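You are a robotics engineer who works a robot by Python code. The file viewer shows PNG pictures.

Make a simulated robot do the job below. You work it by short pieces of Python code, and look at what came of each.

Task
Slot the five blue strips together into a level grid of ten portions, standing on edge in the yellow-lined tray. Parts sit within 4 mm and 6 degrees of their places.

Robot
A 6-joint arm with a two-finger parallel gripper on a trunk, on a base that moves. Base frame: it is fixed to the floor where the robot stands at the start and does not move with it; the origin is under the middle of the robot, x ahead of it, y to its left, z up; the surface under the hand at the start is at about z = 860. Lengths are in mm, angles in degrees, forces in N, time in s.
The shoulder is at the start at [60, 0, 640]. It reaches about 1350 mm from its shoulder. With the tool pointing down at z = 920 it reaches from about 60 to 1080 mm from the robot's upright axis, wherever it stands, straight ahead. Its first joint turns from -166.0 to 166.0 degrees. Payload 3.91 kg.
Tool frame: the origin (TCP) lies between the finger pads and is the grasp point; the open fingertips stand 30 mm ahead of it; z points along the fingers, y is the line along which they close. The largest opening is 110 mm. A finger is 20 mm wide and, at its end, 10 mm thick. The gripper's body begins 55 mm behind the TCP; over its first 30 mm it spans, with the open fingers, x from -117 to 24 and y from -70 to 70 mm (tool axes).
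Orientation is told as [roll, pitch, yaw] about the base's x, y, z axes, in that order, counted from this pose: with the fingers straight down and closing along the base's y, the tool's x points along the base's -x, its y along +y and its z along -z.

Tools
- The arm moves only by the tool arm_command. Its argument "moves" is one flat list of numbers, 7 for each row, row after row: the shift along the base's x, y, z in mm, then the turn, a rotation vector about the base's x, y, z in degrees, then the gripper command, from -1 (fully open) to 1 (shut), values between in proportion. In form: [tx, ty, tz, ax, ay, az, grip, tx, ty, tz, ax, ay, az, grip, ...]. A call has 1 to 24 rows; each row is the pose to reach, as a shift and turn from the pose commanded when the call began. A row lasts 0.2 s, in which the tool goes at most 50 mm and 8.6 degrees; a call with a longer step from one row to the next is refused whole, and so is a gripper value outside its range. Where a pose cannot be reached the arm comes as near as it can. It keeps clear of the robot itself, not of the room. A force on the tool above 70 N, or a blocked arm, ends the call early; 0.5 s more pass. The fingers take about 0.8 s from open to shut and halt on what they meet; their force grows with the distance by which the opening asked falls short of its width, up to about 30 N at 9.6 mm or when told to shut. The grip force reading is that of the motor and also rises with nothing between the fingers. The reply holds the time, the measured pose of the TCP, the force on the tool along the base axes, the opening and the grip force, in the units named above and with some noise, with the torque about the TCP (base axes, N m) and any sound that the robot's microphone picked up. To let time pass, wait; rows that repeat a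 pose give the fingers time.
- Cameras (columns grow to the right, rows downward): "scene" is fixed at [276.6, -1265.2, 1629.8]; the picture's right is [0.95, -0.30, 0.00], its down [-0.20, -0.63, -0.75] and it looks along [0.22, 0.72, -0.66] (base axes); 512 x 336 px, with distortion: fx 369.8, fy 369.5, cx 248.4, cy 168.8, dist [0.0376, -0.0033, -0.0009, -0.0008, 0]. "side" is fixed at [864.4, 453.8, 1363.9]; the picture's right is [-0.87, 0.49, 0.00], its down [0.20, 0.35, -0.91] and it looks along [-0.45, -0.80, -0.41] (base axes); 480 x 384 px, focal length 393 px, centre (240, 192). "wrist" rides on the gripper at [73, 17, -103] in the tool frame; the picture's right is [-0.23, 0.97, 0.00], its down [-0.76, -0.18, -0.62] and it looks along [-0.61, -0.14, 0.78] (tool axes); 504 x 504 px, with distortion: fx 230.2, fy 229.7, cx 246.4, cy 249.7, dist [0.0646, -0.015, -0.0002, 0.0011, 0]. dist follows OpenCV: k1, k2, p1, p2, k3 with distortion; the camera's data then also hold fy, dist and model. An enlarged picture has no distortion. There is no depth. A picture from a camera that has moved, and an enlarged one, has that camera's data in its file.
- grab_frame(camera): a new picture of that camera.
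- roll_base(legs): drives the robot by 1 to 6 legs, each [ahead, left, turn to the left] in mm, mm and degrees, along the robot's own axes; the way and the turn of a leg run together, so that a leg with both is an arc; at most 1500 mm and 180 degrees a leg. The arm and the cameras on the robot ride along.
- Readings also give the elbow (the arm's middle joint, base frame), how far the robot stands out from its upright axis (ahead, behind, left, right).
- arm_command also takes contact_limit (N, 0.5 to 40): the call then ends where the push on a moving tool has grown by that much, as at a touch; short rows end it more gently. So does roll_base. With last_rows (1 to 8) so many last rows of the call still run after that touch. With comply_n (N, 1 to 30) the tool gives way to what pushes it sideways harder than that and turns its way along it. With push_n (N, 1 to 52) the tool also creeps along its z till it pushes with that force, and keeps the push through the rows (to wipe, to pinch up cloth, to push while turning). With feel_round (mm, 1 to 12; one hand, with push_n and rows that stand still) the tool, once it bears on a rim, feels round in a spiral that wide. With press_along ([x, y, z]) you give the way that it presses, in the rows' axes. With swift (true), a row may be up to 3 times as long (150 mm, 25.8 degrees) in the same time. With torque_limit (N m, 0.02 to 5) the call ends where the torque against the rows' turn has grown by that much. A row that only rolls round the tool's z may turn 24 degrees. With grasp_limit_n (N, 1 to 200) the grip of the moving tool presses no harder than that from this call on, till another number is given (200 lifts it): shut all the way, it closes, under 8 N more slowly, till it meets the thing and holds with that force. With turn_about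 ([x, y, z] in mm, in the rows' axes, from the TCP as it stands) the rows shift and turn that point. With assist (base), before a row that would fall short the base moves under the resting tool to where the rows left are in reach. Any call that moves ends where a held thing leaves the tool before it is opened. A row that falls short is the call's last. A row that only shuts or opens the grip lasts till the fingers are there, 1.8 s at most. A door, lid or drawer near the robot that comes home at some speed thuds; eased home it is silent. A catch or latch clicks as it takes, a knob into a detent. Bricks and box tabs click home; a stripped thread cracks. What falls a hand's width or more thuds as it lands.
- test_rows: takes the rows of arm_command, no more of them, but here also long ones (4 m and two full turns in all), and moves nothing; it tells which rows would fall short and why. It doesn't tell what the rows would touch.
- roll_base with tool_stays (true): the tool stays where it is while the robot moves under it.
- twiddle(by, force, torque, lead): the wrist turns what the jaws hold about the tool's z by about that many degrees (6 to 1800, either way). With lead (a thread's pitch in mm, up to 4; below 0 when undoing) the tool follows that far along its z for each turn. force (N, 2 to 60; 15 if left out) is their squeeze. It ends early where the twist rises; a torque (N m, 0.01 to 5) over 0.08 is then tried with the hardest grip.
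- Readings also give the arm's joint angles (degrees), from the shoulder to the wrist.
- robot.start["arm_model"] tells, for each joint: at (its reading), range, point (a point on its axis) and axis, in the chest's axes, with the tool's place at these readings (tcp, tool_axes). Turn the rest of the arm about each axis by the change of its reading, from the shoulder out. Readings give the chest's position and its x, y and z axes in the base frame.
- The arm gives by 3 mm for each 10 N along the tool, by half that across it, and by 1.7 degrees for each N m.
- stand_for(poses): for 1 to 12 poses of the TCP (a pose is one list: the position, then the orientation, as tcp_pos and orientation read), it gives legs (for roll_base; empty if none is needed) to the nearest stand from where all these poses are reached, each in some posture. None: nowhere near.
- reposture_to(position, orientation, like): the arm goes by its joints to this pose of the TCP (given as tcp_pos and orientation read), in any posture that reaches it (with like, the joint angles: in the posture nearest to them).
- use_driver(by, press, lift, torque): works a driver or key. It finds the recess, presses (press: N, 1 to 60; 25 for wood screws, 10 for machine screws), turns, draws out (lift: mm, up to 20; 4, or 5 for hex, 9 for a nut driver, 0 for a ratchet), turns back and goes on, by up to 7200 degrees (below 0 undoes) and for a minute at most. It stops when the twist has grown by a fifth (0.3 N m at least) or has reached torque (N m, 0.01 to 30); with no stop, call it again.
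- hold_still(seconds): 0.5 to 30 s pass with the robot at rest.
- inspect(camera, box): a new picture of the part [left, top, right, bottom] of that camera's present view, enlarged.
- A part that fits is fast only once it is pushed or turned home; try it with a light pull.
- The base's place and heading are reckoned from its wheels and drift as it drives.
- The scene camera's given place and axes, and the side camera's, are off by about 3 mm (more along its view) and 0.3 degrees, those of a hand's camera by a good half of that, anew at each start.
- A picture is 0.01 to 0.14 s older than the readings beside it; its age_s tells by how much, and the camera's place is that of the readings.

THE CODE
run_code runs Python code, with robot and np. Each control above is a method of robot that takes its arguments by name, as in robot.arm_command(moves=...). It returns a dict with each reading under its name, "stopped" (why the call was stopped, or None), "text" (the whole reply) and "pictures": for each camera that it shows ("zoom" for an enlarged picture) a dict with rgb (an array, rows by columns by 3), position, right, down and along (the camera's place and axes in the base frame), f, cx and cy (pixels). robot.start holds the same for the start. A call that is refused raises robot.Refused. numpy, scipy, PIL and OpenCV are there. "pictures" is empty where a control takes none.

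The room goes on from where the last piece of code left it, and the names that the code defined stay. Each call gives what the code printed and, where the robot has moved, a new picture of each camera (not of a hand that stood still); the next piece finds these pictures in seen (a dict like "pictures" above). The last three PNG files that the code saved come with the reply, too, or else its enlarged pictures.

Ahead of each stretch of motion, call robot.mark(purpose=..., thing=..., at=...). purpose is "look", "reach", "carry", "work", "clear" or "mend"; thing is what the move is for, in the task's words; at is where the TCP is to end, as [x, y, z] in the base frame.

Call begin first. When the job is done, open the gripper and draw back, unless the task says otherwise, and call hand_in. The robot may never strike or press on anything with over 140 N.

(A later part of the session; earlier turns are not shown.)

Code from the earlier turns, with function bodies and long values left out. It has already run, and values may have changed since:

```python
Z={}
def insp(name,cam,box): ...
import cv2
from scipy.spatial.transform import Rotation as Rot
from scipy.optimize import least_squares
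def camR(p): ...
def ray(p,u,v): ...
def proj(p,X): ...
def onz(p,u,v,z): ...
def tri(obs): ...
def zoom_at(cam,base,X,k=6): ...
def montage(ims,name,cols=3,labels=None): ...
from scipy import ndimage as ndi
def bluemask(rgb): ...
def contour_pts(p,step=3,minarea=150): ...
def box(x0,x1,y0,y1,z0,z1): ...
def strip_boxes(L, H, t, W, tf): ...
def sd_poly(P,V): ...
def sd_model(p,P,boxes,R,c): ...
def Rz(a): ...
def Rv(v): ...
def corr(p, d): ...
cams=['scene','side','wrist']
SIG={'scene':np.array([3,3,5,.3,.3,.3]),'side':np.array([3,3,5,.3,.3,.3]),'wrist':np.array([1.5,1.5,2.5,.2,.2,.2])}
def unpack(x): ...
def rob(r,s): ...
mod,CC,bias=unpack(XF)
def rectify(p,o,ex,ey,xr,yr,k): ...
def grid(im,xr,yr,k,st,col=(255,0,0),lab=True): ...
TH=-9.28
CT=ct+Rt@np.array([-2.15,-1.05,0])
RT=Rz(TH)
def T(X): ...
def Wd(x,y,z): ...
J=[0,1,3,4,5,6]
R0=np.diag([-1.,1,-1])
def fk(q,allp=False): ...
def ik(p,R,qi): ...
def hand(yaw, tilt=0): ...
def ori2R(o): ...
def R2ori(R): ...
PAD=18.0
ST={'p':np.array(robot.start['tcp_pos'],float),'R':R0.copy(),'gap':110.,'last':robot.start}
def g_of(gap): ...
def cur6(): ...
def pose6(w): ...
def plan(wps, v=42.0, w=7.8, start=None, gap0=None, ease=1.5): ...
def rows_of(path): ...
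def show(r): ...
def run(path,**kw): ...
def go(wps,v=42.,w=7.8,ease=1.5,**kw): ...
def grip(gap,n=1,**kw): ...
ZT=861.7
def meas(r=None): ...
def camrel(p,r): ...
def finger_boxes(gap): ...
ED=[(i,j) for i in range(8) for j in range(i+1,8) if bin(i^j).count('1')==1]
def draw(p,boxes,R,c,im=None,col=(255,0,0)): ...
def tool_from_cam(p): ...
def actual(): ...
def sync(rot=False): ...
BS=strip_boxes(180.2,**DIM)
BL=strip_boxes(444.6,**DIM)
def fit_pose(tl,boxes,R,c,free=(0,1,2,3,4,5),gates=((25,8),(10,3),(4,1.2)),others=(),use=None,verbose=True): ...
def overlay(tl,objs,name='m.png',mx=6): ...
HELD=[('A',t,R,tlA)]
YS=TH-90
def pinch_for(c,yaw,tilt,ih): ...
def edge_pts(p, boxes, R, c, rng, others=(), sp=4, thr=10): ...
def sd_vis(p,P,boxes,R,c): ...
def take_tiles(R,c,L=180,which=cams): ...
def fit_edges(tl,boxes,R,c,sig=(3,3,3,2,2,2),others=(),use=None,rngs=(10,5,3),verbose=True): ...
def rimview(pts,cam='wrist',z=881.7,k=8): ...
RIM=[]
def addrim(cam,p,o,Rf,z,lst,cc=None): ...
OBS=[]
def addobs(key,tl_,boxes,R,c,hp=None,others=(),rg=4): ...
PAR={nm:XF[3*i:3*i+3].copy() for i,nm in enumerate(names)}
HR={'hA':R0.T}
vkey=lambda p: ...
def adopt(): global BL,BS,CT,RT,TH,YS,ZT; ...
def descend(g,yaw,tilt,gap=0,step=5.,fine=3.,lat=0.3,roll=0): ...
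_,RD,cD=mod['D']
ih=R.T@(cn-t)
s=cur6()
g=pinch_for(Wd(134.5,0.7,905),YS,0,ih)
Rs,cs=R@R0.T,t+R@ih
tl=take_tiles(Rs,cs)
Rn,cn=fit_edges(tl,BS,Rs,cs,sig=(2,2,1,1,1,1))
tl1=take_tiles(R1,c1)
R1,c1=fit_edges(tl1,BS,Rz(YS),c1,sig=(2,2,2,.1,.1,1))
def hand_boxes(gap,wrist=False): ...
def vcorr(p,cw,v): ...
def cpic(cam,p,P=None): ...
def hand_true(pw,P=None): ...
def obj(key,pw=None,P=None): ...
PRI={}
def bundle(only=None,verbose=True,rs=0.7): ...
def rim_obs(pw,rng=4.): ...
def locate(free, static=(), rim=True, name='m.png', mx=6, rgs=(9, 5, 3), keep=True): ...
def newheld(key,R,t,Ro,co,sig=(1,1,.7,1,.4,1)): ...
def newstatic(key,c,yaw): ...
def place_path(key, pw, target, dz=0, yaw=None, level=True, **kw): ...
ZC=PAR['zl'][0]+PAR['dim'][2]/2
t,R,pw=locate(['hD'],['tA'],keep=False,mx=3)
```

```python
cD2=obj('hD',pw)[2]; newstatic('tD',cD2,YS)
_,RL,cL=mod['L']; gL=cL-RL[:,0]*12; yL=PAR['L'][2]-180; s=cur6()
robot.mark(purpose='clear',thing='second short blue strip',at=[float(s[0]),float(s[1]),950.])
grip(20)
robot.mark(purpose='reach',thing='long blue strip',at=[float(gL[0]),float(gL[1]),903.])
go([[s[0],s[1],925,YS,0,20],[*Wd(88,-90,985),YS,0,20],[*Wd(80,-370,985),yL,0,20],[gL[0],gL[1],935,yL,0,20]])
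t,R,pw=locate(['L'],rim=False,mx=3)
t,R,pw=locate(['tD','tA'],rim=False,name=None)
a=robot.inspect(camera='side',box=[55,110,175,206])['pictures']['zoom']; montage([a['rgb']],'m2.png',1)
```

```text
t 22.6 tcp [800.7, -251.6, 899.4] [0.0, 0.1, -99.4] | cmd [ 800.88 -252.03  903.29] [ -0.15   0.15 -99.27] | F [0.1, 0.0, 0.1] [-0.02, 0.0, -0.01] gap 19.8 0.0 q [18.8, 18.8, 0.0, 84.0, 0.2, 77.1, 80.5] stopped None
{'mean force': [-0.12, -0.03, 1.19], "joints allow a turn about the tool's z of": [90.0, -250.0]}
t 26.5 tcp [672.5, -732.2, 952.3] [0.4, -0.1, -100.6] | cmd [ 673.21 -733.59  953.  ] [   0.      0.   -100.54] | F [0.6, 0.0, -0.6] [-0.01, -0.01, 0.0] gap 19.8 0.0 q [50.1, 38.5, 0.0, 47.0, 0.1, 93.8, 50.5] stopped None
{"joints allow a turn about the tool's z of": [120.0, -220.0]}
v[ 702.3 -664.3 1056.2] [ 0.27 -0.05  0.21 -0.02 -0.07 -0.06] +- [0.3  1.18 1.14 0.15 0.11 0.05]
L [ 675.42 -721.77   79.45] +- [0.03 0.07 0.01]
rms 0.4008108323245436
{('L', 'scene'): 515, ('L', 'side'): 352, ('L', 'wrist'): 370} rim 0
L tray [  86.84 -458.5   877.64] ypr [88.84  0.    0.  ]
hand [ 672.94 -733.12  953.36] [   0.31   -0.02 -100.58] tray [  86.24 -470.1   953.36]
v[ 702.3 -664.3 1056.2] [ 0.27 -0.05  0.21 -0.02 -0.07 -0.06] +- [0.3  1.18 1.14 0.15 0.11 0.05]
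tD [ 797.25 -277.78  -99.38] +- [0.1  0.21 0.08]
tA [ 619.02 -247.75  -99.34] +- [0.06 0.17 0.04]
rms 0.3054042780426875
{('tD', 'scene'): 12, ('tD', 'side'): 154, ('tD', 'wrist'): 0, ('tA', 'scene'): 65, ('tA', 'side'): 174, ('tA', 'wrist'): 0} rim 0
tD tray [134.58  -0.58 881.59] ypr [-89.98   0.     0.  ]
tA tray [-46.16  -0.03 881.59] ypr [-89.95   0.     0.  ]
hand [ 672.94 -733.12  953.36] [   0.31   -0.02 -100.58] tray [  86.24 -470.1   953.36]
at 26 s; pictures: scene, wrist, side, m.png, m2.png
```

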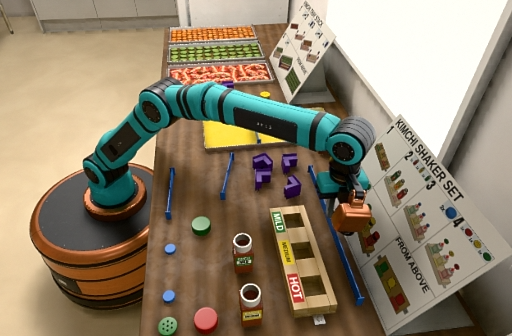

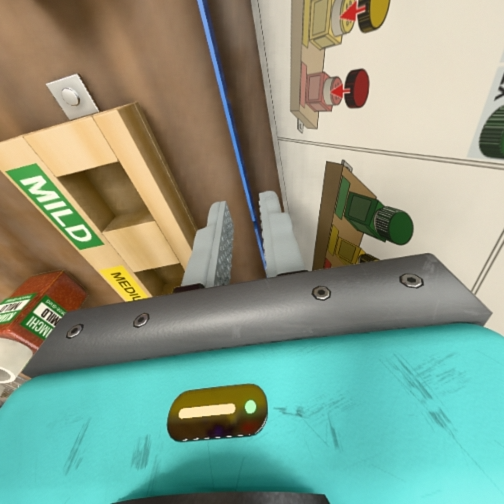

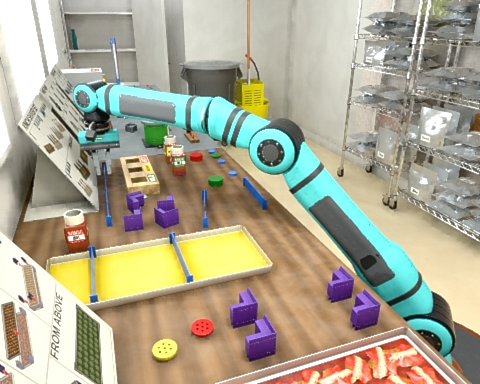

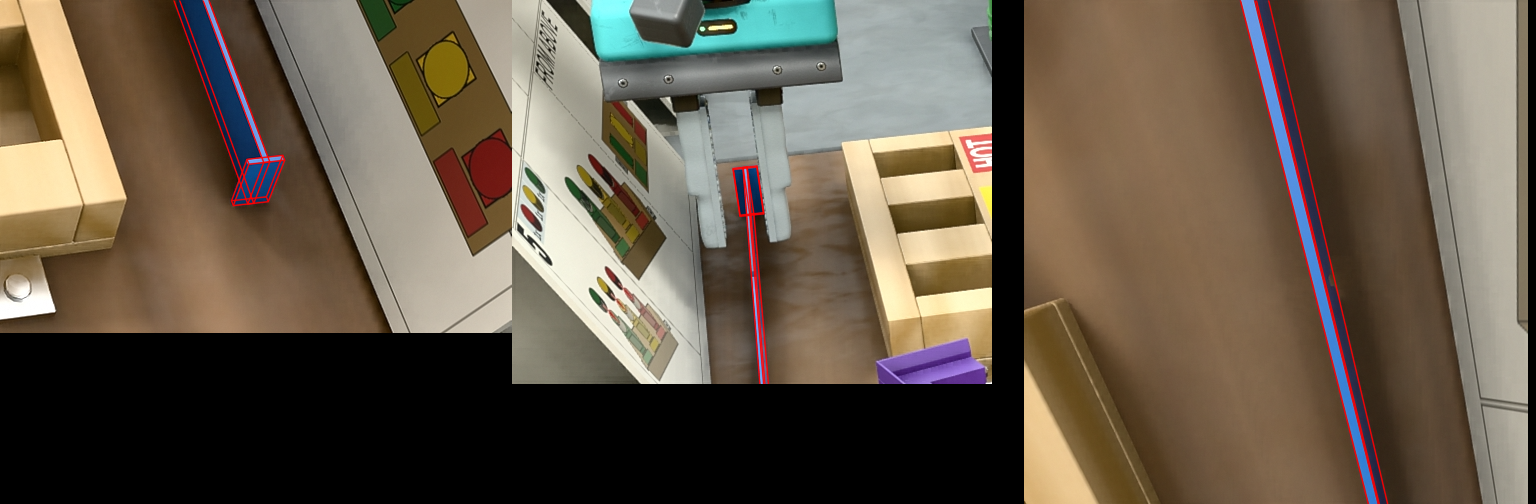

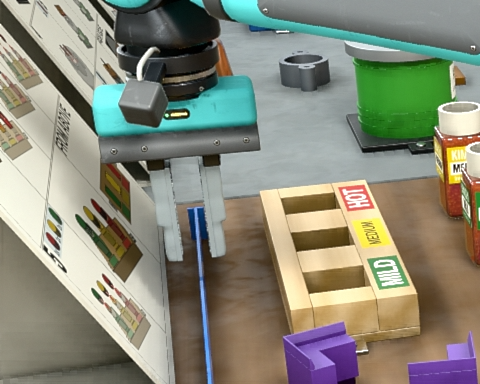

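```python
q=cpic('wrist',pw); print('sign foot',T(onz(q,252,10,865)),T(onz(q,277,160,865)))
X,e=tri([(q,395,227),(corr(Z['sc_l1'],CC['scene']),498,305)]); print(T(X),e)
ST['p'],ST['R']=t.copy(),R.copy()
go([[gL[0],gL[1],ZT+22,yL,0,18]],v=15)
t,R,pw=locate(['L'],rim=False,mx=3); print('rel',R.T@(obj('L')[2]-t))
```

```text
sign foot [ 113.65 -378.96  865.  ] [ 114.5 -463.9  865. ]
[ 158.41 -485.47  948.97] [7.4, 7.4]
t 27.9 tcp [674.4, -732.7, 901.6] [-0.4, -0.1, -100.6] | cmd [ 673.21 -733.59  902.81] [   0.      0.   -100.54] | F [0.1, 0.7, -0.1] [0.06, 0.02, -0.01] gap 19.8 0.1 q [50.0, 38.2, 0.0, 53.0, -0.2, 88.8, 50.6] stopped None
{"joints allow a turn about the tool's z of": [120.0, -220.0]}
v[ 705.6 -665.4 1004.5] [0. 0. 0. 0. 0. 0.] +- [1.2  1.2  1.2  0.15 0.15 0.15]
L [ 675.43 -721.77   79.45] +- [0.02 0.06 0.01]
rms 0.4299691570777086
{('L', 'scene'): 389, ('L', 'side'): 294, ('L', 'wrist'): 0} rim 0
L tray [  86.84 -458.49  877.64] ypr [88.84  0.    0.  ]
hand [ 674.74 -733.48  901.35] [  -0.47    0.23 -100.58] tray [  88.07 -470.16  901.35]
rel [11.54 -1.27 23.77]
at 28 s; pictures: scene, wrist, side, m.png
```

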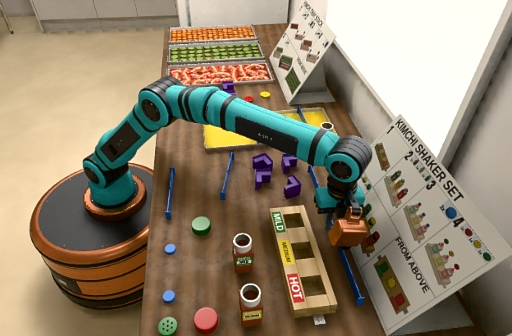

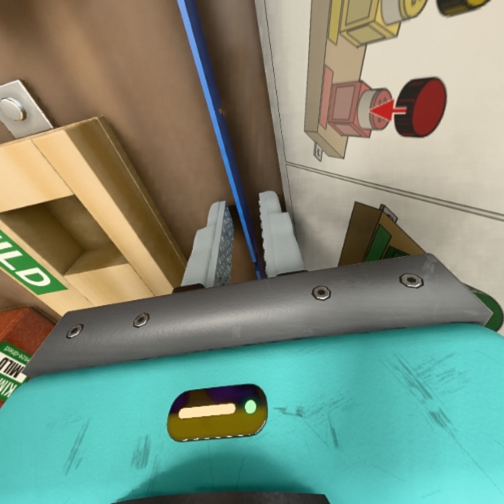

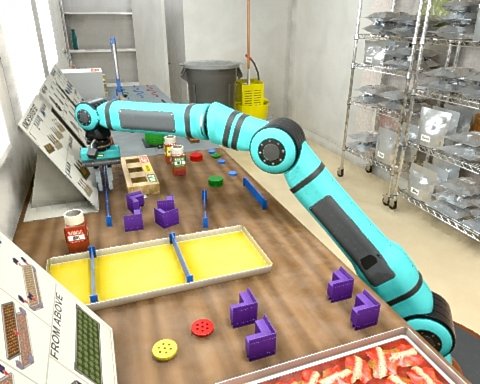

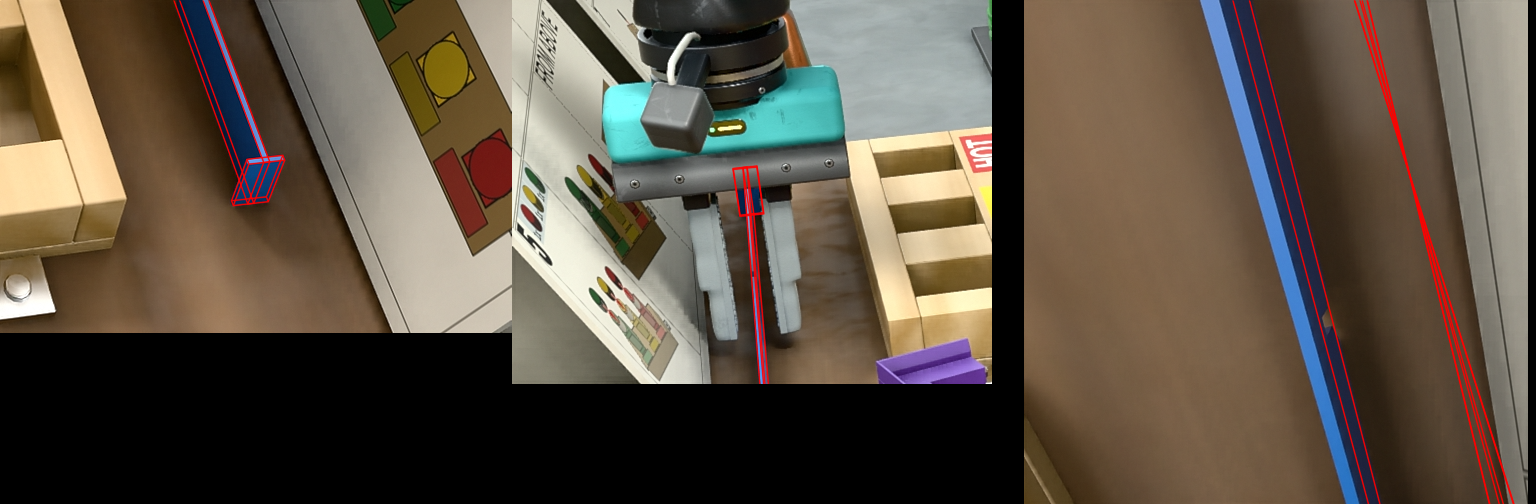

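```python
def clipped(p,Xb,near=25):
    d=(Xb-p['position'])@p['along']-near
    if d.min()>0: return Xb
    if d.max()<=0: return None
    return np.array([x for x,e in zip(Xb,d) if e>0]+[Xb[i]+(Xb[j]-Xb[i])*d[i]/(d[i]-d[j]) for i,j in ED if d[i]*d[j]<0])
def sd_vis(p,P,boxes,R,c):
    o=[sd_poly(P,proj(p,X)) for X in (clipped(p,b@R.T+c) for b in boxes) if X is not None]
    return np.min(o,0) if o else np.full(len(P),1e3)
def edge_pts(p,boxes,R,c,rng,others=(),sp=4,thr=10):
    if 'br' not in p['cache']:
        f=p['rgb'].astype(np.float32); p['cache']['br']=cv2.GaussianBlur((f[...,2]-f[...,0])/(f.sum(2)+120)*400,(0,0),0.9)
    I=p['cache']['br']; H,W=I.shape; Ps=[];Ns=[]
    for b in boxes:
        Xb=clipped(p,b@R.T+c)
        if Xb is None: continue
        V=proj(p,Xb); V=V[cv2.convexHull(V.astype(np.float32),returnPoints=False)[:,0]]; m=V.mean(0)
        for a,b2 in zip(V,np.roll(V,-1,0)):
            l=np.linalg.norm(b2-a)
            if l<5 or l>1e5: continue
            e=(b2-a)/l; n=np.array([e[1],-e[0]]); n*=np.sign((a-m)@n)
            s=np.arange(2,l-2+1e-6,sp if l>60 else 2); Ps.append(a+s[:,None]*e); Ns.append(np.tile(n,(len(s),1)))
    if not Ps: return np.zeros((0,2))
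    P=np.vstack(Ps); N=np.vstack(Ns); k=(P[:,0]>rng+2)&(P[:,0]<W-rng-2)&(P[:,1]>rng+2)&(P[:,1]<H-rng-2); P,N=P[k],N[k]
    if not len(P): return P
    k=sd_vis(p,P,boxes,R,c)>-0.05
    for o in others: k&=sd_vis(p,P,*o)>2
    P,N=P[k],N[k]
    if not len(P): return P
    d=np.arange(-rng,rng+.01,.25); Q=P[:,None]+d[None,:,None]*N[:,None]
    smp=lambda Q: ndi.map_coordinates(I,[Q[...,1]-.5,Q[...,0]-.5],order=1,mode='nearest')
    G=smp(Q-N[:,None])-smp(Q+N[:,None]); j=G.argmax(1); i=np.arange(len(P)); Qb=Q[i,j]
    ok=(G[i,j]>2*thr)&(j>0)&(j<len(d)-1)&((smp(Qb-2*N)>-18)|((smp(Qb-2*N)>-45)&(smp(Qb+2*N)<-70)))
    return Qb[ok]
def draw(p,boxes,R,c,im=None,col=(255,0,0)):
    im=np.ascontiguousarray(p['rgb']).copy() if im is None else im
    for b in boxes:
        X=b@R.T+c; d=(X-p['position'])@p['along']-25
        for i,j in ED:
            if d[i]<=0 and d[j]<=0: continue
            m=X[i]+(X[j]-X[i])*d[i]/(d[i]-d[j]+1e-12); uv=proj(p,[X[i] if d[i]>0 else m,X[j] if d[j]>0 else m])
            cv2.line(im,*[tuple(int(v) for v in np.round((w-.5)*16)) for w in uv],col,1,cv2.LINE_AA,4)
    return im
grip(0); t,R,pw=actual(); newheld('hL',R,t,*obj('L')[1:])
t,R,pw=locate(['hL'],rim=False,mx=3)
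def surf(boxes,st=12):
    P=[]
    for b in boxes:
        for i,j in ED: P+=list(np.linspace(b[i],b[j],max(2,int(np.linalg.norm(b[i]-b[j])/st)+1)))
    return np.array(P)
def dbox(P,lo,hi): return np.linalg.norm(np.maximum(0,np.maximum(np.array(lo)-P,P-np.array(hi))),axis=1).min()
def clear(P):
    P=(P-CT)@RT; pl=(116-P[:,0]+(P[:,2]-866)*.584)*.86
    return {'sign1':np.maximum(pl,P[:,1]+335).min(),'sign2':np.maximum(pl,172-P[:,1]).min(),'hot':dbox(P,[138,-161,0],[186,-113,965]),'mild':dbox(P,[-183,-720,0],[-135,-520,965]),
     'purple':dbox(P,[-90,-345,0],[60,-155,911]),'purple2':dbox(P,[-340,160,0],[-110,330,911]),'rack':dbox(P,[-70,-720,0],[35,-385,905]),'green':dbox(P,[-280,-445,0],[-225,-390,885]),'tray':dbox(P,[-227,-95,0],[227,95,897]),'table':(P[:,2]-863).min()}
def check(path,key=None,gap=None):
    best={}; q=np.array(ST['last']['joint angles'])[J]; Q=[]
    for a in path:
        t,R=pose6(a); sets={'hand':surf(hand_boxes(a[6]))@R.T+t}
        if key:
            b=BL if 'L' in key else BS; sets['held']=(surf(b)@HR[key].T+PAR[key][:3])@R.T+t
        for s,P in sets.items():
            for k,v in clear(P).items(): best[s+':'+k]=min(best.get(s+':'+k,1e9),v)
        q=ik(t,R,q); Q.append(q)
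    print(len(path),'rows',{k:round(v) for k,v in best.items() if v<70}); Q=np.array(Q); print('q min',Q.min(0),'max',Q.max(0),'step',np.abs(np.diff(Q,axis=0)).max(0))
ST['p'],ST['R']=t.copy(),R.copy(); s=cur6(); g=pinch_for(Wd(-0.8,-0.3,ZC+36),TH,0,PAR['hL'][:3])
path=plan([[*Wd(82,-466,935),yL,0,0],[*Wd(35,-330,1010),yL+14,0,0],[*Wd(5,-150,1022),yL+58,0,0],[*Wd(9,-22,990),TH-3,0,0],[*g,TH,0,0]])
check(path[2:],'hL'); print(robot.test_rows(moves=rows_of(path[:24]))['text'])
```

```text
t 28.4 tcp [674.5, -733.2, 901.4] [-0.4, -0.1, -100.6] | cmd [ 673.21 -733.59  902.81] [   0.      0.   -100.54] | F [0.4, 0.3, 1.8] [-0.01, 0.02, 0.04] gap 0.8 30.4 q [50.0, 38.3, 0.0, 52.8, -0.2, 88.9, 50.6] stopped None
{'mean force': [-0.1, 0.2, 0.7], "joints allow a turn about the tool's z of": [120.0, -220.0]}
v[ 705.7 -665.9 1004.3] [-0.55 -0.16  0.19  0.01  0.07 -0.03] +- [0.25 0.77 0.61 0.14 0.13 0.09]
hL [11.84  0.02 23.55  0.24 -0.01  0.  ] +- [0.78 0.11 0.58 0.14 0.16 0.09]
rms 0.3470580953473014
{('hL', 'scene'): 380, ('hL', 'side'): 154, ('hL', 'wrist'): 171} rim 0
hL tray [  87.73 -458.95  877.85] ypr [88.81  0.01  0.82]
hand [ 674.26 -734.14  901.35] [  -0.58    0.23 -100.57] tray [  87.7  -470.89  901.35]
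17 rows {'hand:sign1': 61, 'hand:rack': 51, 'hand:tray': 13, 'hand:table': 47, 'held:sign1': 21, 'held:hot': 26, 'held:purple': 31, 'held:rack': 50, 'held:tray': 5, 'held:table': 39}
q min [ 22.7    7.28  48.86  -0.    77.17 -13.31] max [49.45 36.17 95.22  0.   94.95 49.41] step [2.66 3.82 4.53 0.   3.64 5.8 ]
every row is in reach
at 28 s; pictures: scene, wrist, side, m.png
```

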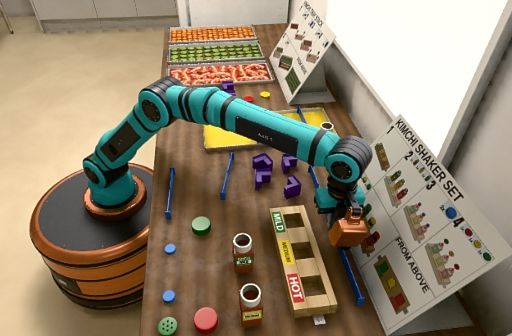

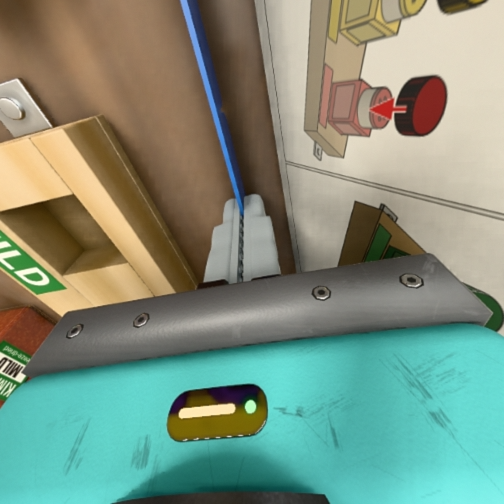

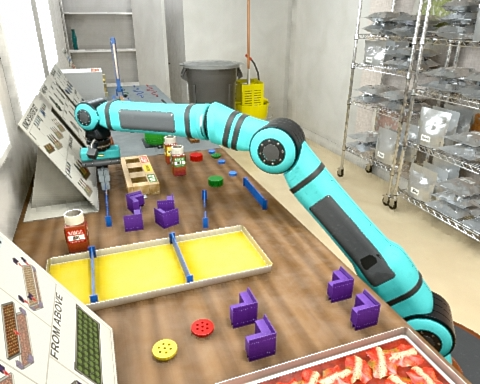

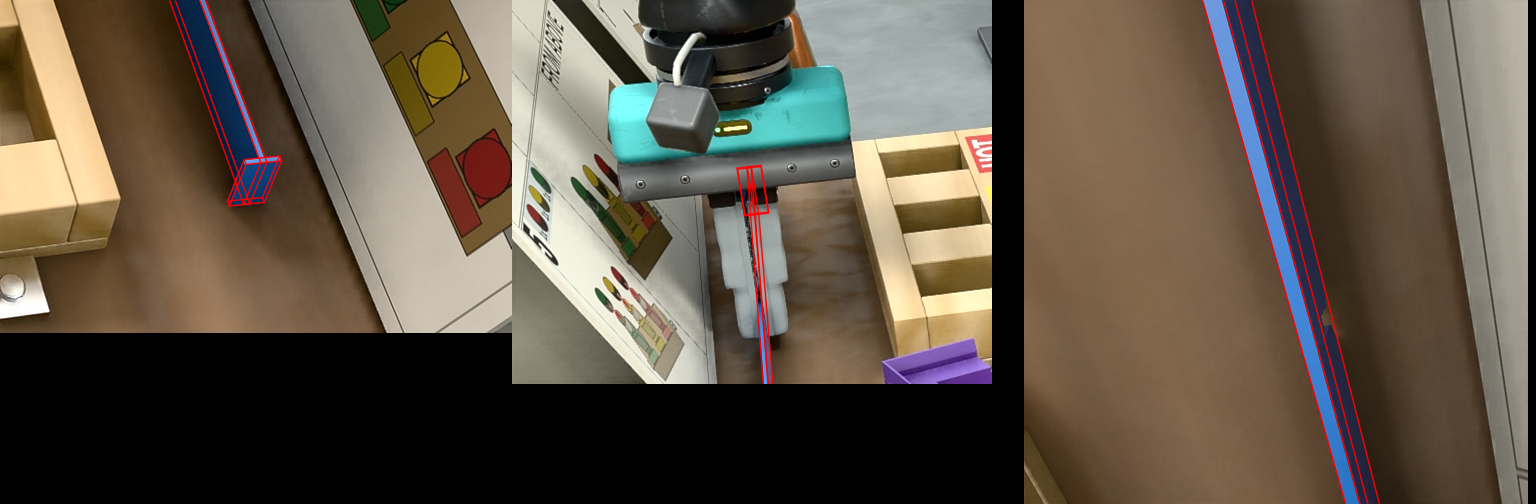

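```python
g=pinch_for(Wd(-0.8,-0.3,ZC+38),TH,0,PAR['hL'][:3]); ST['R']=hand(yL,0)
path=plan([[*Wd(80,-466,940),yL,0,0],[*Wd(18,-325,1018),yL+13,0,0],[*Wd(-8,-145,1032),yL+57,0,0],[*Wd(7,-22,998),TH-3,0,0],[*g,TH,0,0]],v=38,w=7)
check(path[2:],'hL')
robot.mark(purpose='carry',thing='long blue strip',at=[float(g[0]),float(g[1]),905.])
run(path)
t,R,pw=locate(['hL','tA','tD'],mx=9)
```

```text
19 rows {'hand:sign1': 61, 'hand:rack': 49, 'hand:tray': 15, 'hand:table': 49, 'held:sign1': 39, 'held:hot': 39, 'held:purple': 29, 'held:rack': 46, 'held:tray': 7, 'held:table': 41}
q min [ 22.7    7.17  47.82  -0.    77.37 -13.32] max [49.88 36.89 95.04  0.   95.28 49.85] step [2.5  3.77 4.54 0.   3.43 5.36]
t 33.3 tcp [674.4, -256.2, 941.1] [0.0, -0.1, -9.4] | cmd [ 675.41 -257.37  943.14] [ 0.    0.   -9.39] | F [-0.4, -1.0, -0.5] [0.01, -0.02, 0.0] gap 0.8 30.0 q [22.7, 6.9, 0.0, 95.5, 0.1, 77.3, -13.3] stopped None
{"joints allow a turn about the tool's z of": [180.0, -160.0]}
v[ 606.7 -227.8 1047.4] [-0.55 -0.1  -1.14 -0.08  0.04 -0.03] +- [0.07 0.09 0.11 0.07 0.05 0.03]
hL [11.85  0.08 24.02  0.13  0.04 -0.04] +- [0.1  0.03 0.11 0.1  0.04 0.02]
tA [ 619.05 -247.72  -99.34] +- [0.04 0.11 0.03]
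tD [ 797.24 -277.76  -99.39] +- [0.06 0.15 0.05]
rms 0.4110696995659458
{('hL', 'scene'): 529, ('hL', 'side'): 822, ('hL', 'wrist'): 161, ('tA', 'scene'): 157, ('tA', 'side'): 167, ('tA', 'wrist'): 194, ('tD', 'scene'): 159, ('tD', 'side'): 145, ('tD', 'wrist'): 0} rim 8
hL tray [ -0.83   0.38 919.31] ypr [-179.95    0.21    0.29]
tA tray [-46.14   0.01 881.59] ypr [-89.95   0.     0.  ]
tD tray [134.57  -0.56 881.59] ypr [-90.   0.   0.]
hand [ 675.48 -256.68  943.34] [-0.16 -0.02 -9.38] tray [ 11.01   0.37 943.34]
at 33 s; pictures: scene, wrist, side, m.png
```

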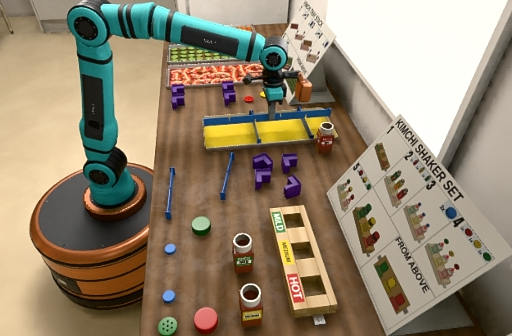

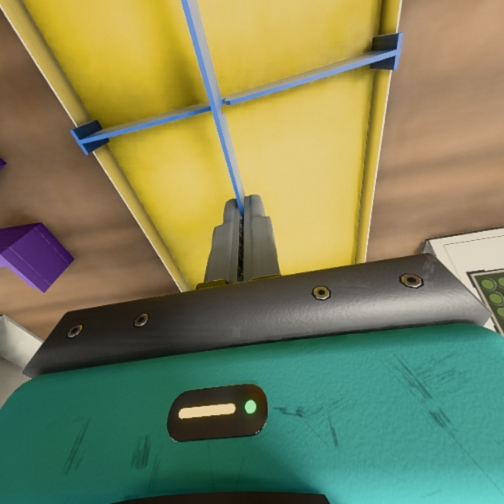

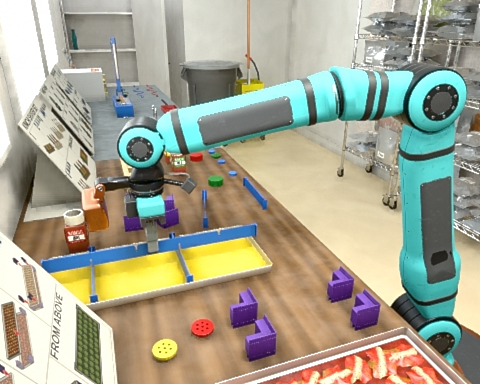

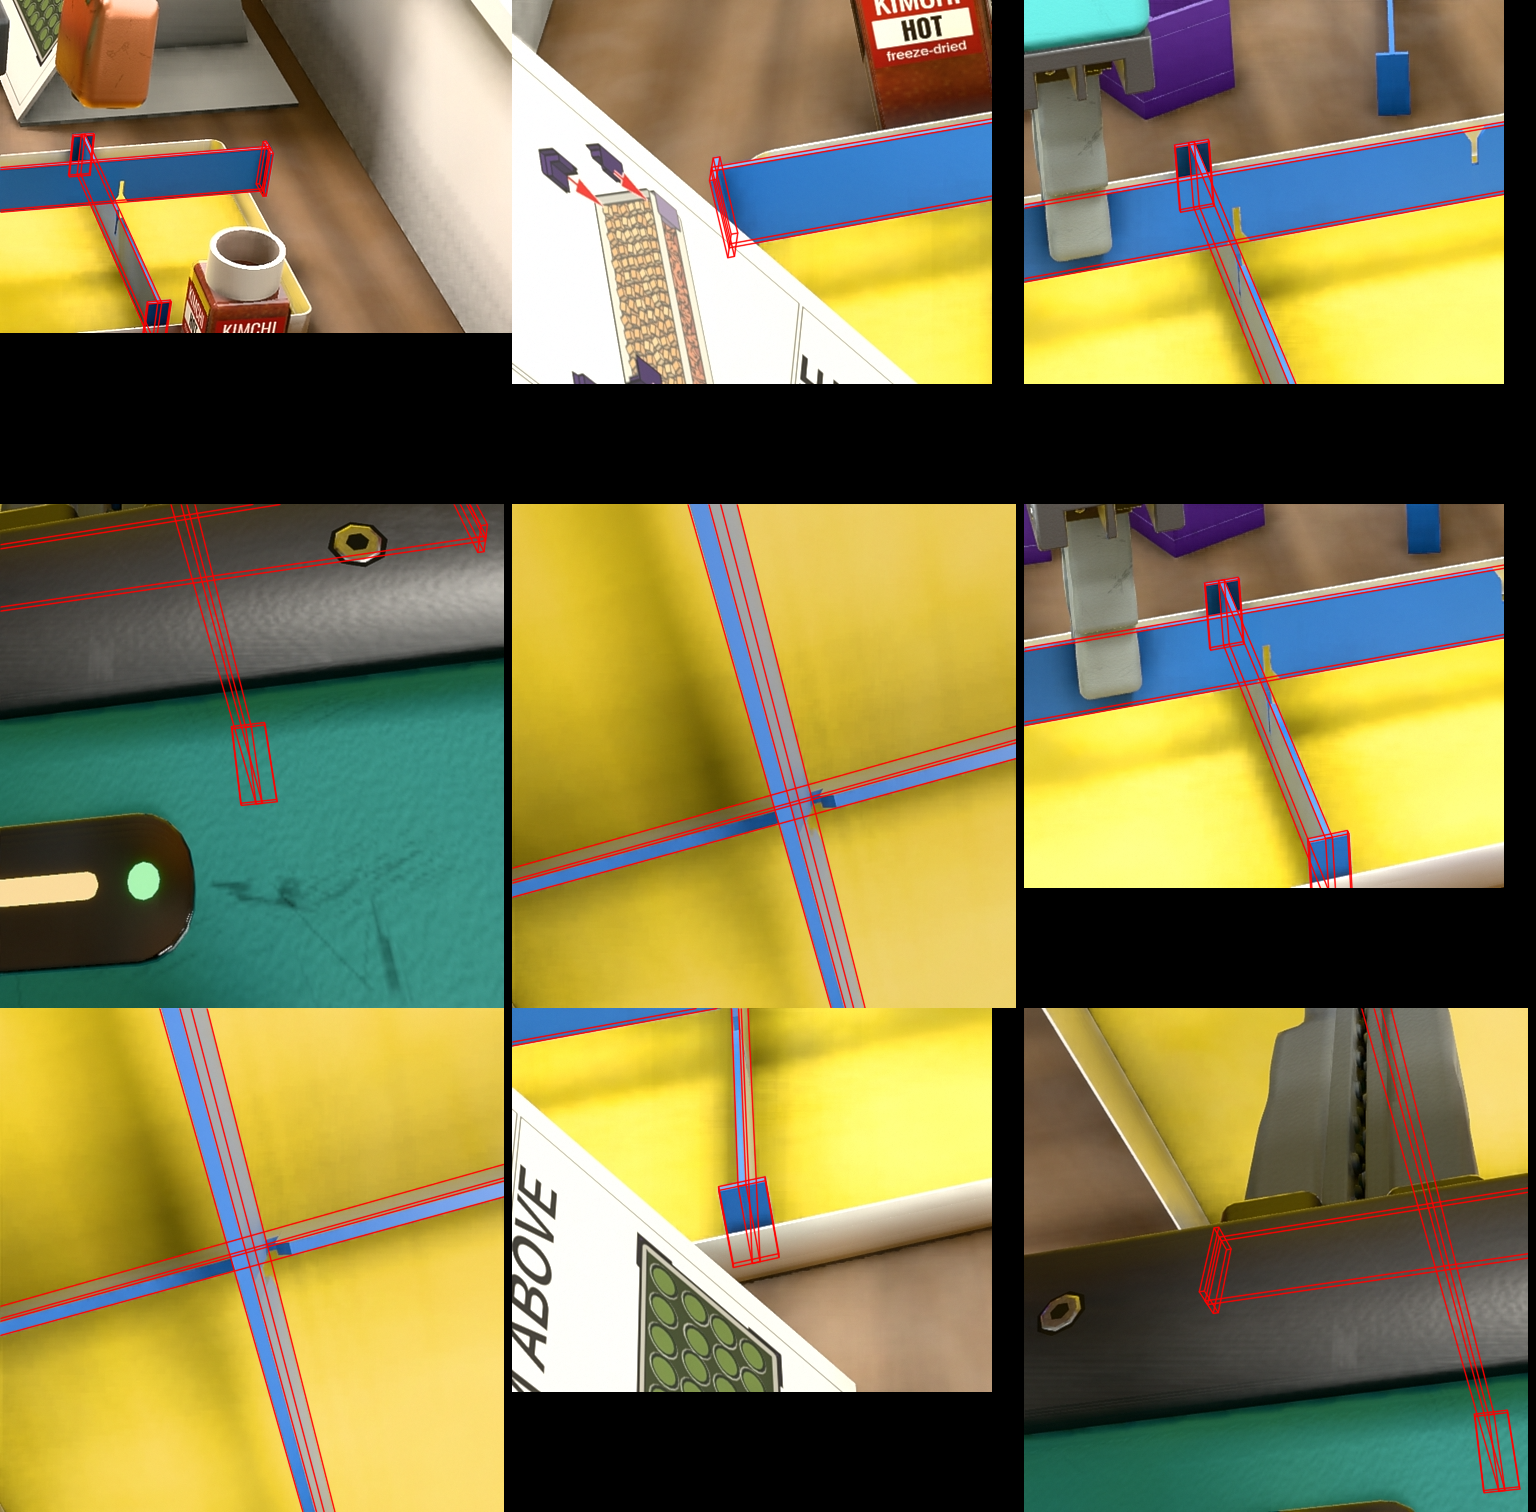

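```python
r=run(place_path('hL',pw,Wd(-0.8,-0.1,ZC),dz=-0.8,step=3.5,lat=0.2),contact_limit=5)
t,R,pw=locate(['hL'],['tA','tD'],mx=6,keep=False)
```

```text
shift [  0.03  -0.48 -38.52] turn [0. 0. 0.]
t 36.4 tcp [674.5, -256.7, 904.6] [0.0, 0.0, -9.5] | cmd [ 675.44 -257.16  904.82] [-0.16 -0.02 -9.38] | F [-0.4, 0.8, -0.4] [0.02, 0.0, -0.01] gap 0.8 30.1 q [22.7, 7.6, 0.0, 98.6, 0.0, 73.6, -13.3] stopped None
{"joints allow a turn about the tool's z of": [180.0, -160.0]}
v[ 605.7 -228.7 1009. ] [ 0.65 -0.55 -0.15  0.1   0.01  0.01] +- [0.05 0.08 0.05 0.1  0.03 0.03]
hL [11.7   0.07 24.04  0.06  0.05 -0.03] +- [0.07 0.03 0.03 0.09 0.01 0.01]
rms 0.3988186257030701
{('hL', 'scene'): 490, ('hL', 'side'): 762, ('hL', 'wrist'): 106, ('tA', 'scene'): 0, ('tA', 'side'): 0, ('tA', 'wrist'): 219, ('tD', 'scene'): 0, ('tD', 'side'): 0, ('tD', 'wrist'): 0} rim 4
hL tray [ -0.67  -1.13 881.73] ypr [179.97   0.04   0.1 ]
tA tray [-46.14   0.01 881.59] ypr [-89.95   0.     0.  ]
tD tray [134.57  -0.56 881.59] ypr [-90.   0.   0.]
hand [ 675.31 -258.24  905.74] [-0.04  0.14 -9.46] tray [ 11.09  -1.2  905.74]
at 36 s; pictures: scene, wrist, side, m.png
```

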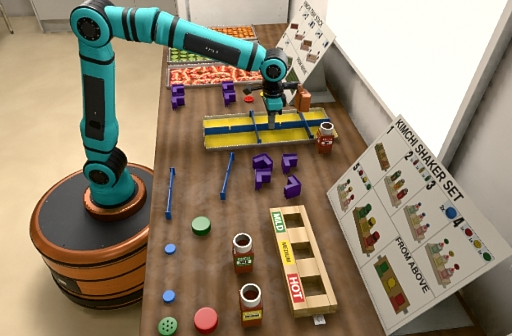

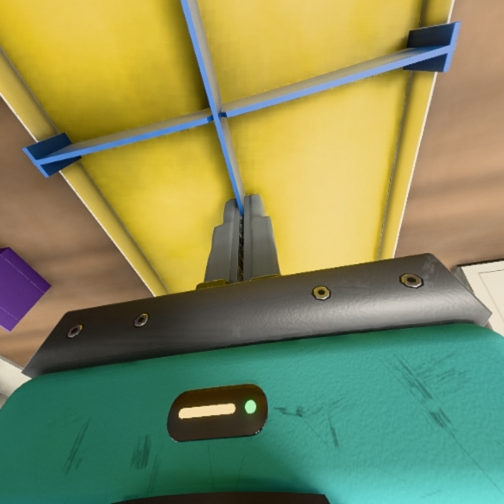

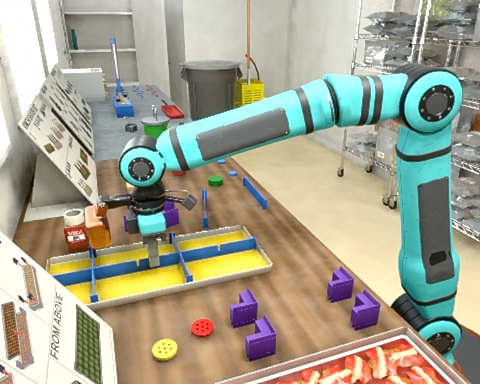

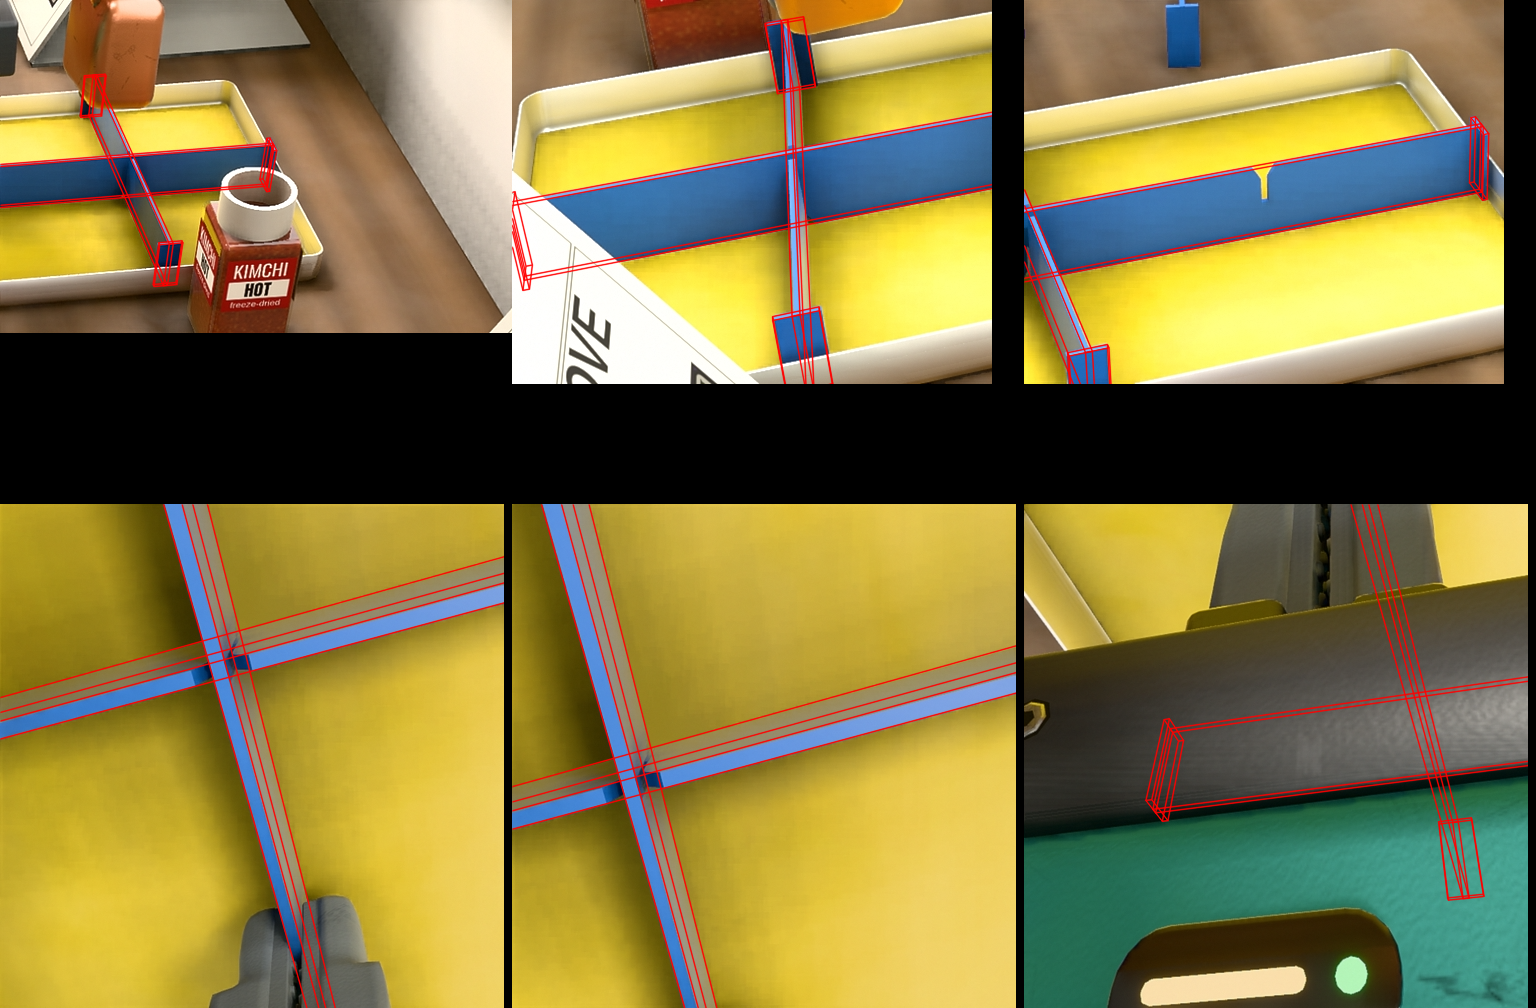

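```python
for S,yaw in(((-255,-265),-114),((-255,-265),-125),((-240,-300),-120),((-200,-300),-114),((-300,-260),-120)):
    q=np.array([47,5,100,0,73,65.]); out=[]
    for tilt in(0,-30,-55,-30,0,30,60,80):
        t_,R_=pose6([*Wd(*S,ZT+124),yaw,tilt,0]); q=ik(t_,R_,q)
        if tilt in(-55,80): print(S,yaw,tilt,q,{k:round(v) for k,v in clear(surf(hand_boxes(40))@R_.T+t_).items() if v<70})
```

```text
(-255, -265) -114 -55 [ 69.78   9.66  95.97  38.8  114.25  47.44] {'green': 40, 'table': 62}
(-255, -265) -114 80 [ 34.49  -6.59 123.87 -85.74  76.17 115.85] {'tray': 18, 'table': 44}
(-255, -265) -125 -55 [ 71.75   7.17  99.07  43.66 108.06  54.01] {'green': 40, 'table': 62}
(-255, -265) -125 80 [ 34.09  -2.55 119.84 -80.69  86.22 117.07] {'purple': 63, 'tray': 25, 'table': 44}
(-240, -300) -120 -55 [ 71.17  11.94  93.03  41.64 111.89  51.6 ] {'green': 40, 'table': 62}
(-240, -300) -120 80 [ 36.87  -1.62 118.87 -84.14  79.37 116.11] {'purple': 55, 'tray': 51, 'table': 44}
(-200, -300) -114 -55 [ 67.43  15.23  88.62  40.7  114.16  50.61] {'mild': 48, 'green': 40, 'table': 62}
(-200, -300) -114 80 [ 35.36  -0.4  117.55 -86.1   75.4  115.67] {'purple': 32, 'tray': 45, 'table': 44}
(-300, -260) -120 -55 [ 74.19   6.   100.49  39.52 112.62  48.15] {'green': 49, 'table': 62}
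(-300, -260) -120 80 [ 35.91  -8.56 125.72 -83.7   80.23 116.11] {'tray': 20, 'table': 44}
at 36 s; pictures: none, as the robot has not moved
```

```python
ST['p'],ST['R']=t.copy(),R.copy(); s=cur6(); newstatic('tL',obj('hL',pw)[2],TH+180)
robot.mark(purpose='work',thing='long blue strip',at=[float(s[0]),float(s[1]),904.])
r=run([np.r_[s+[0,0,-d,0,0,0],0] for d in(0.8,1.6)],contact_limit=5)
robot.mark(purpose='clear',thing='long blue strip',at=[float(s[0]),float(s[1]),950.])
grip(20); sync(); ST['R']=hand(TH,0); s=cur6()
_,RC,cC=mod['C']; gC=cC+RC[:,0]*35; yC=PAR['C'][2]-180; A1=37
path=plan([[s[0],s[1],925,TH,0,20],[*Wd(-80,-105,985),-62,15,20],[gC[0],gC[1],925,yC,A1,20]]); check(path[2:])
robot.mark(purpose='reach',thing='third short blue strip',at=[float(v) for v in pose6([gC[0],gC[1],ZT+21,yC,A1,0])[0]])
run(path)
t,R,pw=locate(['C'],mx=3); print('rel',R.T@(obj('C')[2]-t))
for k in('tA','tD'): newstatic(k+'2',obj(k)[2],PAR[k][2])
t,R,pw=locate(['tL','tA2','tD2'],rim=False,name='m2.png',mx=3)
```

```text
t 37.7 tcp [674.6, -256.2, 904.6] [-0.1, 0.0, -9.5] | cmd [ 675.31 -258.24  904.14] [-0.04  0.14 -9.46] | F [0.0, -0.9, 1.7] [0.0, 0.03, -0.01] gap 0.8 30.4 q [22.7, 7.6, 0.0, 98.6, 0.0, 73.6, -13.2] stopped stopped in row 2: the force on the tool changed by as much as was asked; the commanded pose now lies on the row's line, as far along as the tool got
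{"joints allow a turn about the tool's z of": [180.0, -160.0], 'stopped in row 2': "the force on the tool changed by as much as was asked; the commanded pose now lies on the row's line, as far along as the tool got"}
time_s: 37.7
tcp_pos: [674.6, -256.2, 904.6]
orientation: [-0.1, 0.0, -9.5]
wrist_force: [0.0, -0.9, 1.7]
torque: [0.0, 0.03, -0.01]
finger_gap: 0.8
grasp_force: 30.4
joint angles: [22.7, 7.6, 0.0, 98.6, 0.0, 73.6, -13.2]
elbow: [172.2, -51.8, 1222.3]
joints allow a turn about the tool's z of: [180.0, -160.0]
robot x, y, heading: [0.9, -2.0, -0.3]
stands out: [801.0, 305.0, 305.0, 328.0]
chest position: [62.3, -0.3, 638.8]
chest axes: [[1.0, 0.0, -0.0033], [0.0, 1.0, 0.001], [0.0033, -0.001, 1.0]]
stopped in row 2: the force on the tool changed by as much as was asked; the commanded pose now lies on the row's line, as far along as the tool got
t 38.3 tcp [674.4, -257.0, 905.4] [0.0, 0.1, -9.5] | cmd [ 674.6 -256.2  904.6] [-0.04  0.14 -9.46] | F [0.1, -0.7, 0.4] [0.01, 0.01, -0.02] gap 20.1 0.1 q [22.7, 7.6, 0.0, 98.6, 0.0, 73.6, -13.3] stopped None
{'mean force': [-0.34, -0.02, 0.44], "joints allow a turn about the tool's z of": [180.0, -160.0]}
actual-cmd [ 0.15 -1.44  0.7 ] [-0.07  0.05 -0.02]
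15 rows {'hand:purple': 37, 'hand:tray': 43, 'hand:table': 45}
q min [ 24.74  -4.57  94.86 -39.29  65.57  -6.19] max [ 32.49   5.24 110.49   0.26  77.48  94.85] step [1.49 1.63 1.35 4.75 1.75 8.85]
t 42.3 tcp [481.9, -413.1, 939.7] [0.1, -37.2, -114.0] | cmd [ 482.43 -413.87  939.38] [   0.    -37.   -113.83] | F [0.2, 0.2, 0.0] [-0.03, -0.02, 0.0] gap 20.1 0.1 q [32.4, -2.3, 0.0, 110.7, -39.4, 70.2, 95.0] stopped None
{"joints allow a turn about the tool's z of": [70.0, -260.0]}
v[ 546.7 -311.2  977.4] [-0.42 -0.55  1.3  -0.08  0.01  0.04] +- [0.32 0.39 0.51 0.13 0.13 0.07]
C [ 463.91 -455.79   66.18] +- [0.03 0.05 0.03]
rms 0.39544233553760477
{('C', 'scene'): 228, ('C', 'side'): 195, ('C', 'wrist'): 191} rim 0
C tray [-165.24 -230.59  877.64] ypr [75.57  0.    0.  ]
hand [ 481.8  -414.85  940.78] [   0.02  -37.26 -113.96] tray [-154.27 -187.29  940.78]
rel [ 2.68  0.25 77.3 ]
v[ 546.7 -311.2  977.4] [-0.42 -0.55  1.3  -0.08  0.01  0.04] +- [0.32 0.39 0.51 0.13 0.13 0.07]
tL [ 664.25 -255.79  170.49] +- [0.12 0.05 0.03]
tA2 [ 619.47 -248.68  -99.32] +- [0.09 0.24 0.06]
tD2 [ 796.68 -278.19  -99.51] +- [0.08 0.2  0.06]
rms 0.3395849584791609
{('tL', 'scene'): 362, ('tL', 'side'): 818, ('tL', 'wrist'): 0, ('tA2', 'scene'): 133, ('tA2', 'side'): 156, ('tA2', 'wrist'): 0, ('tD2', 'scene'): 173, ('tD2', 'side'): 153, ('tD2', 'wrist'): 0} rim 0
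tL tray [ -0.22  -0.59 881.59] ypr [179.89   0.     0.  ]
tA2 tray [-45.56  -0.88 881.59] ypr [-89.93   0.     0.  ]
tD2 tray [134.08  -1.07 881.59] ypr [-90.12   0.     0.  ]
hand [ 481.8  -414.85  940.78] [   0.02  -37.26 -113.96] tray [-154.27 -187.29  940.78]
at 42 s; pictures: scene, wrist, side, m.png, m2.png
```

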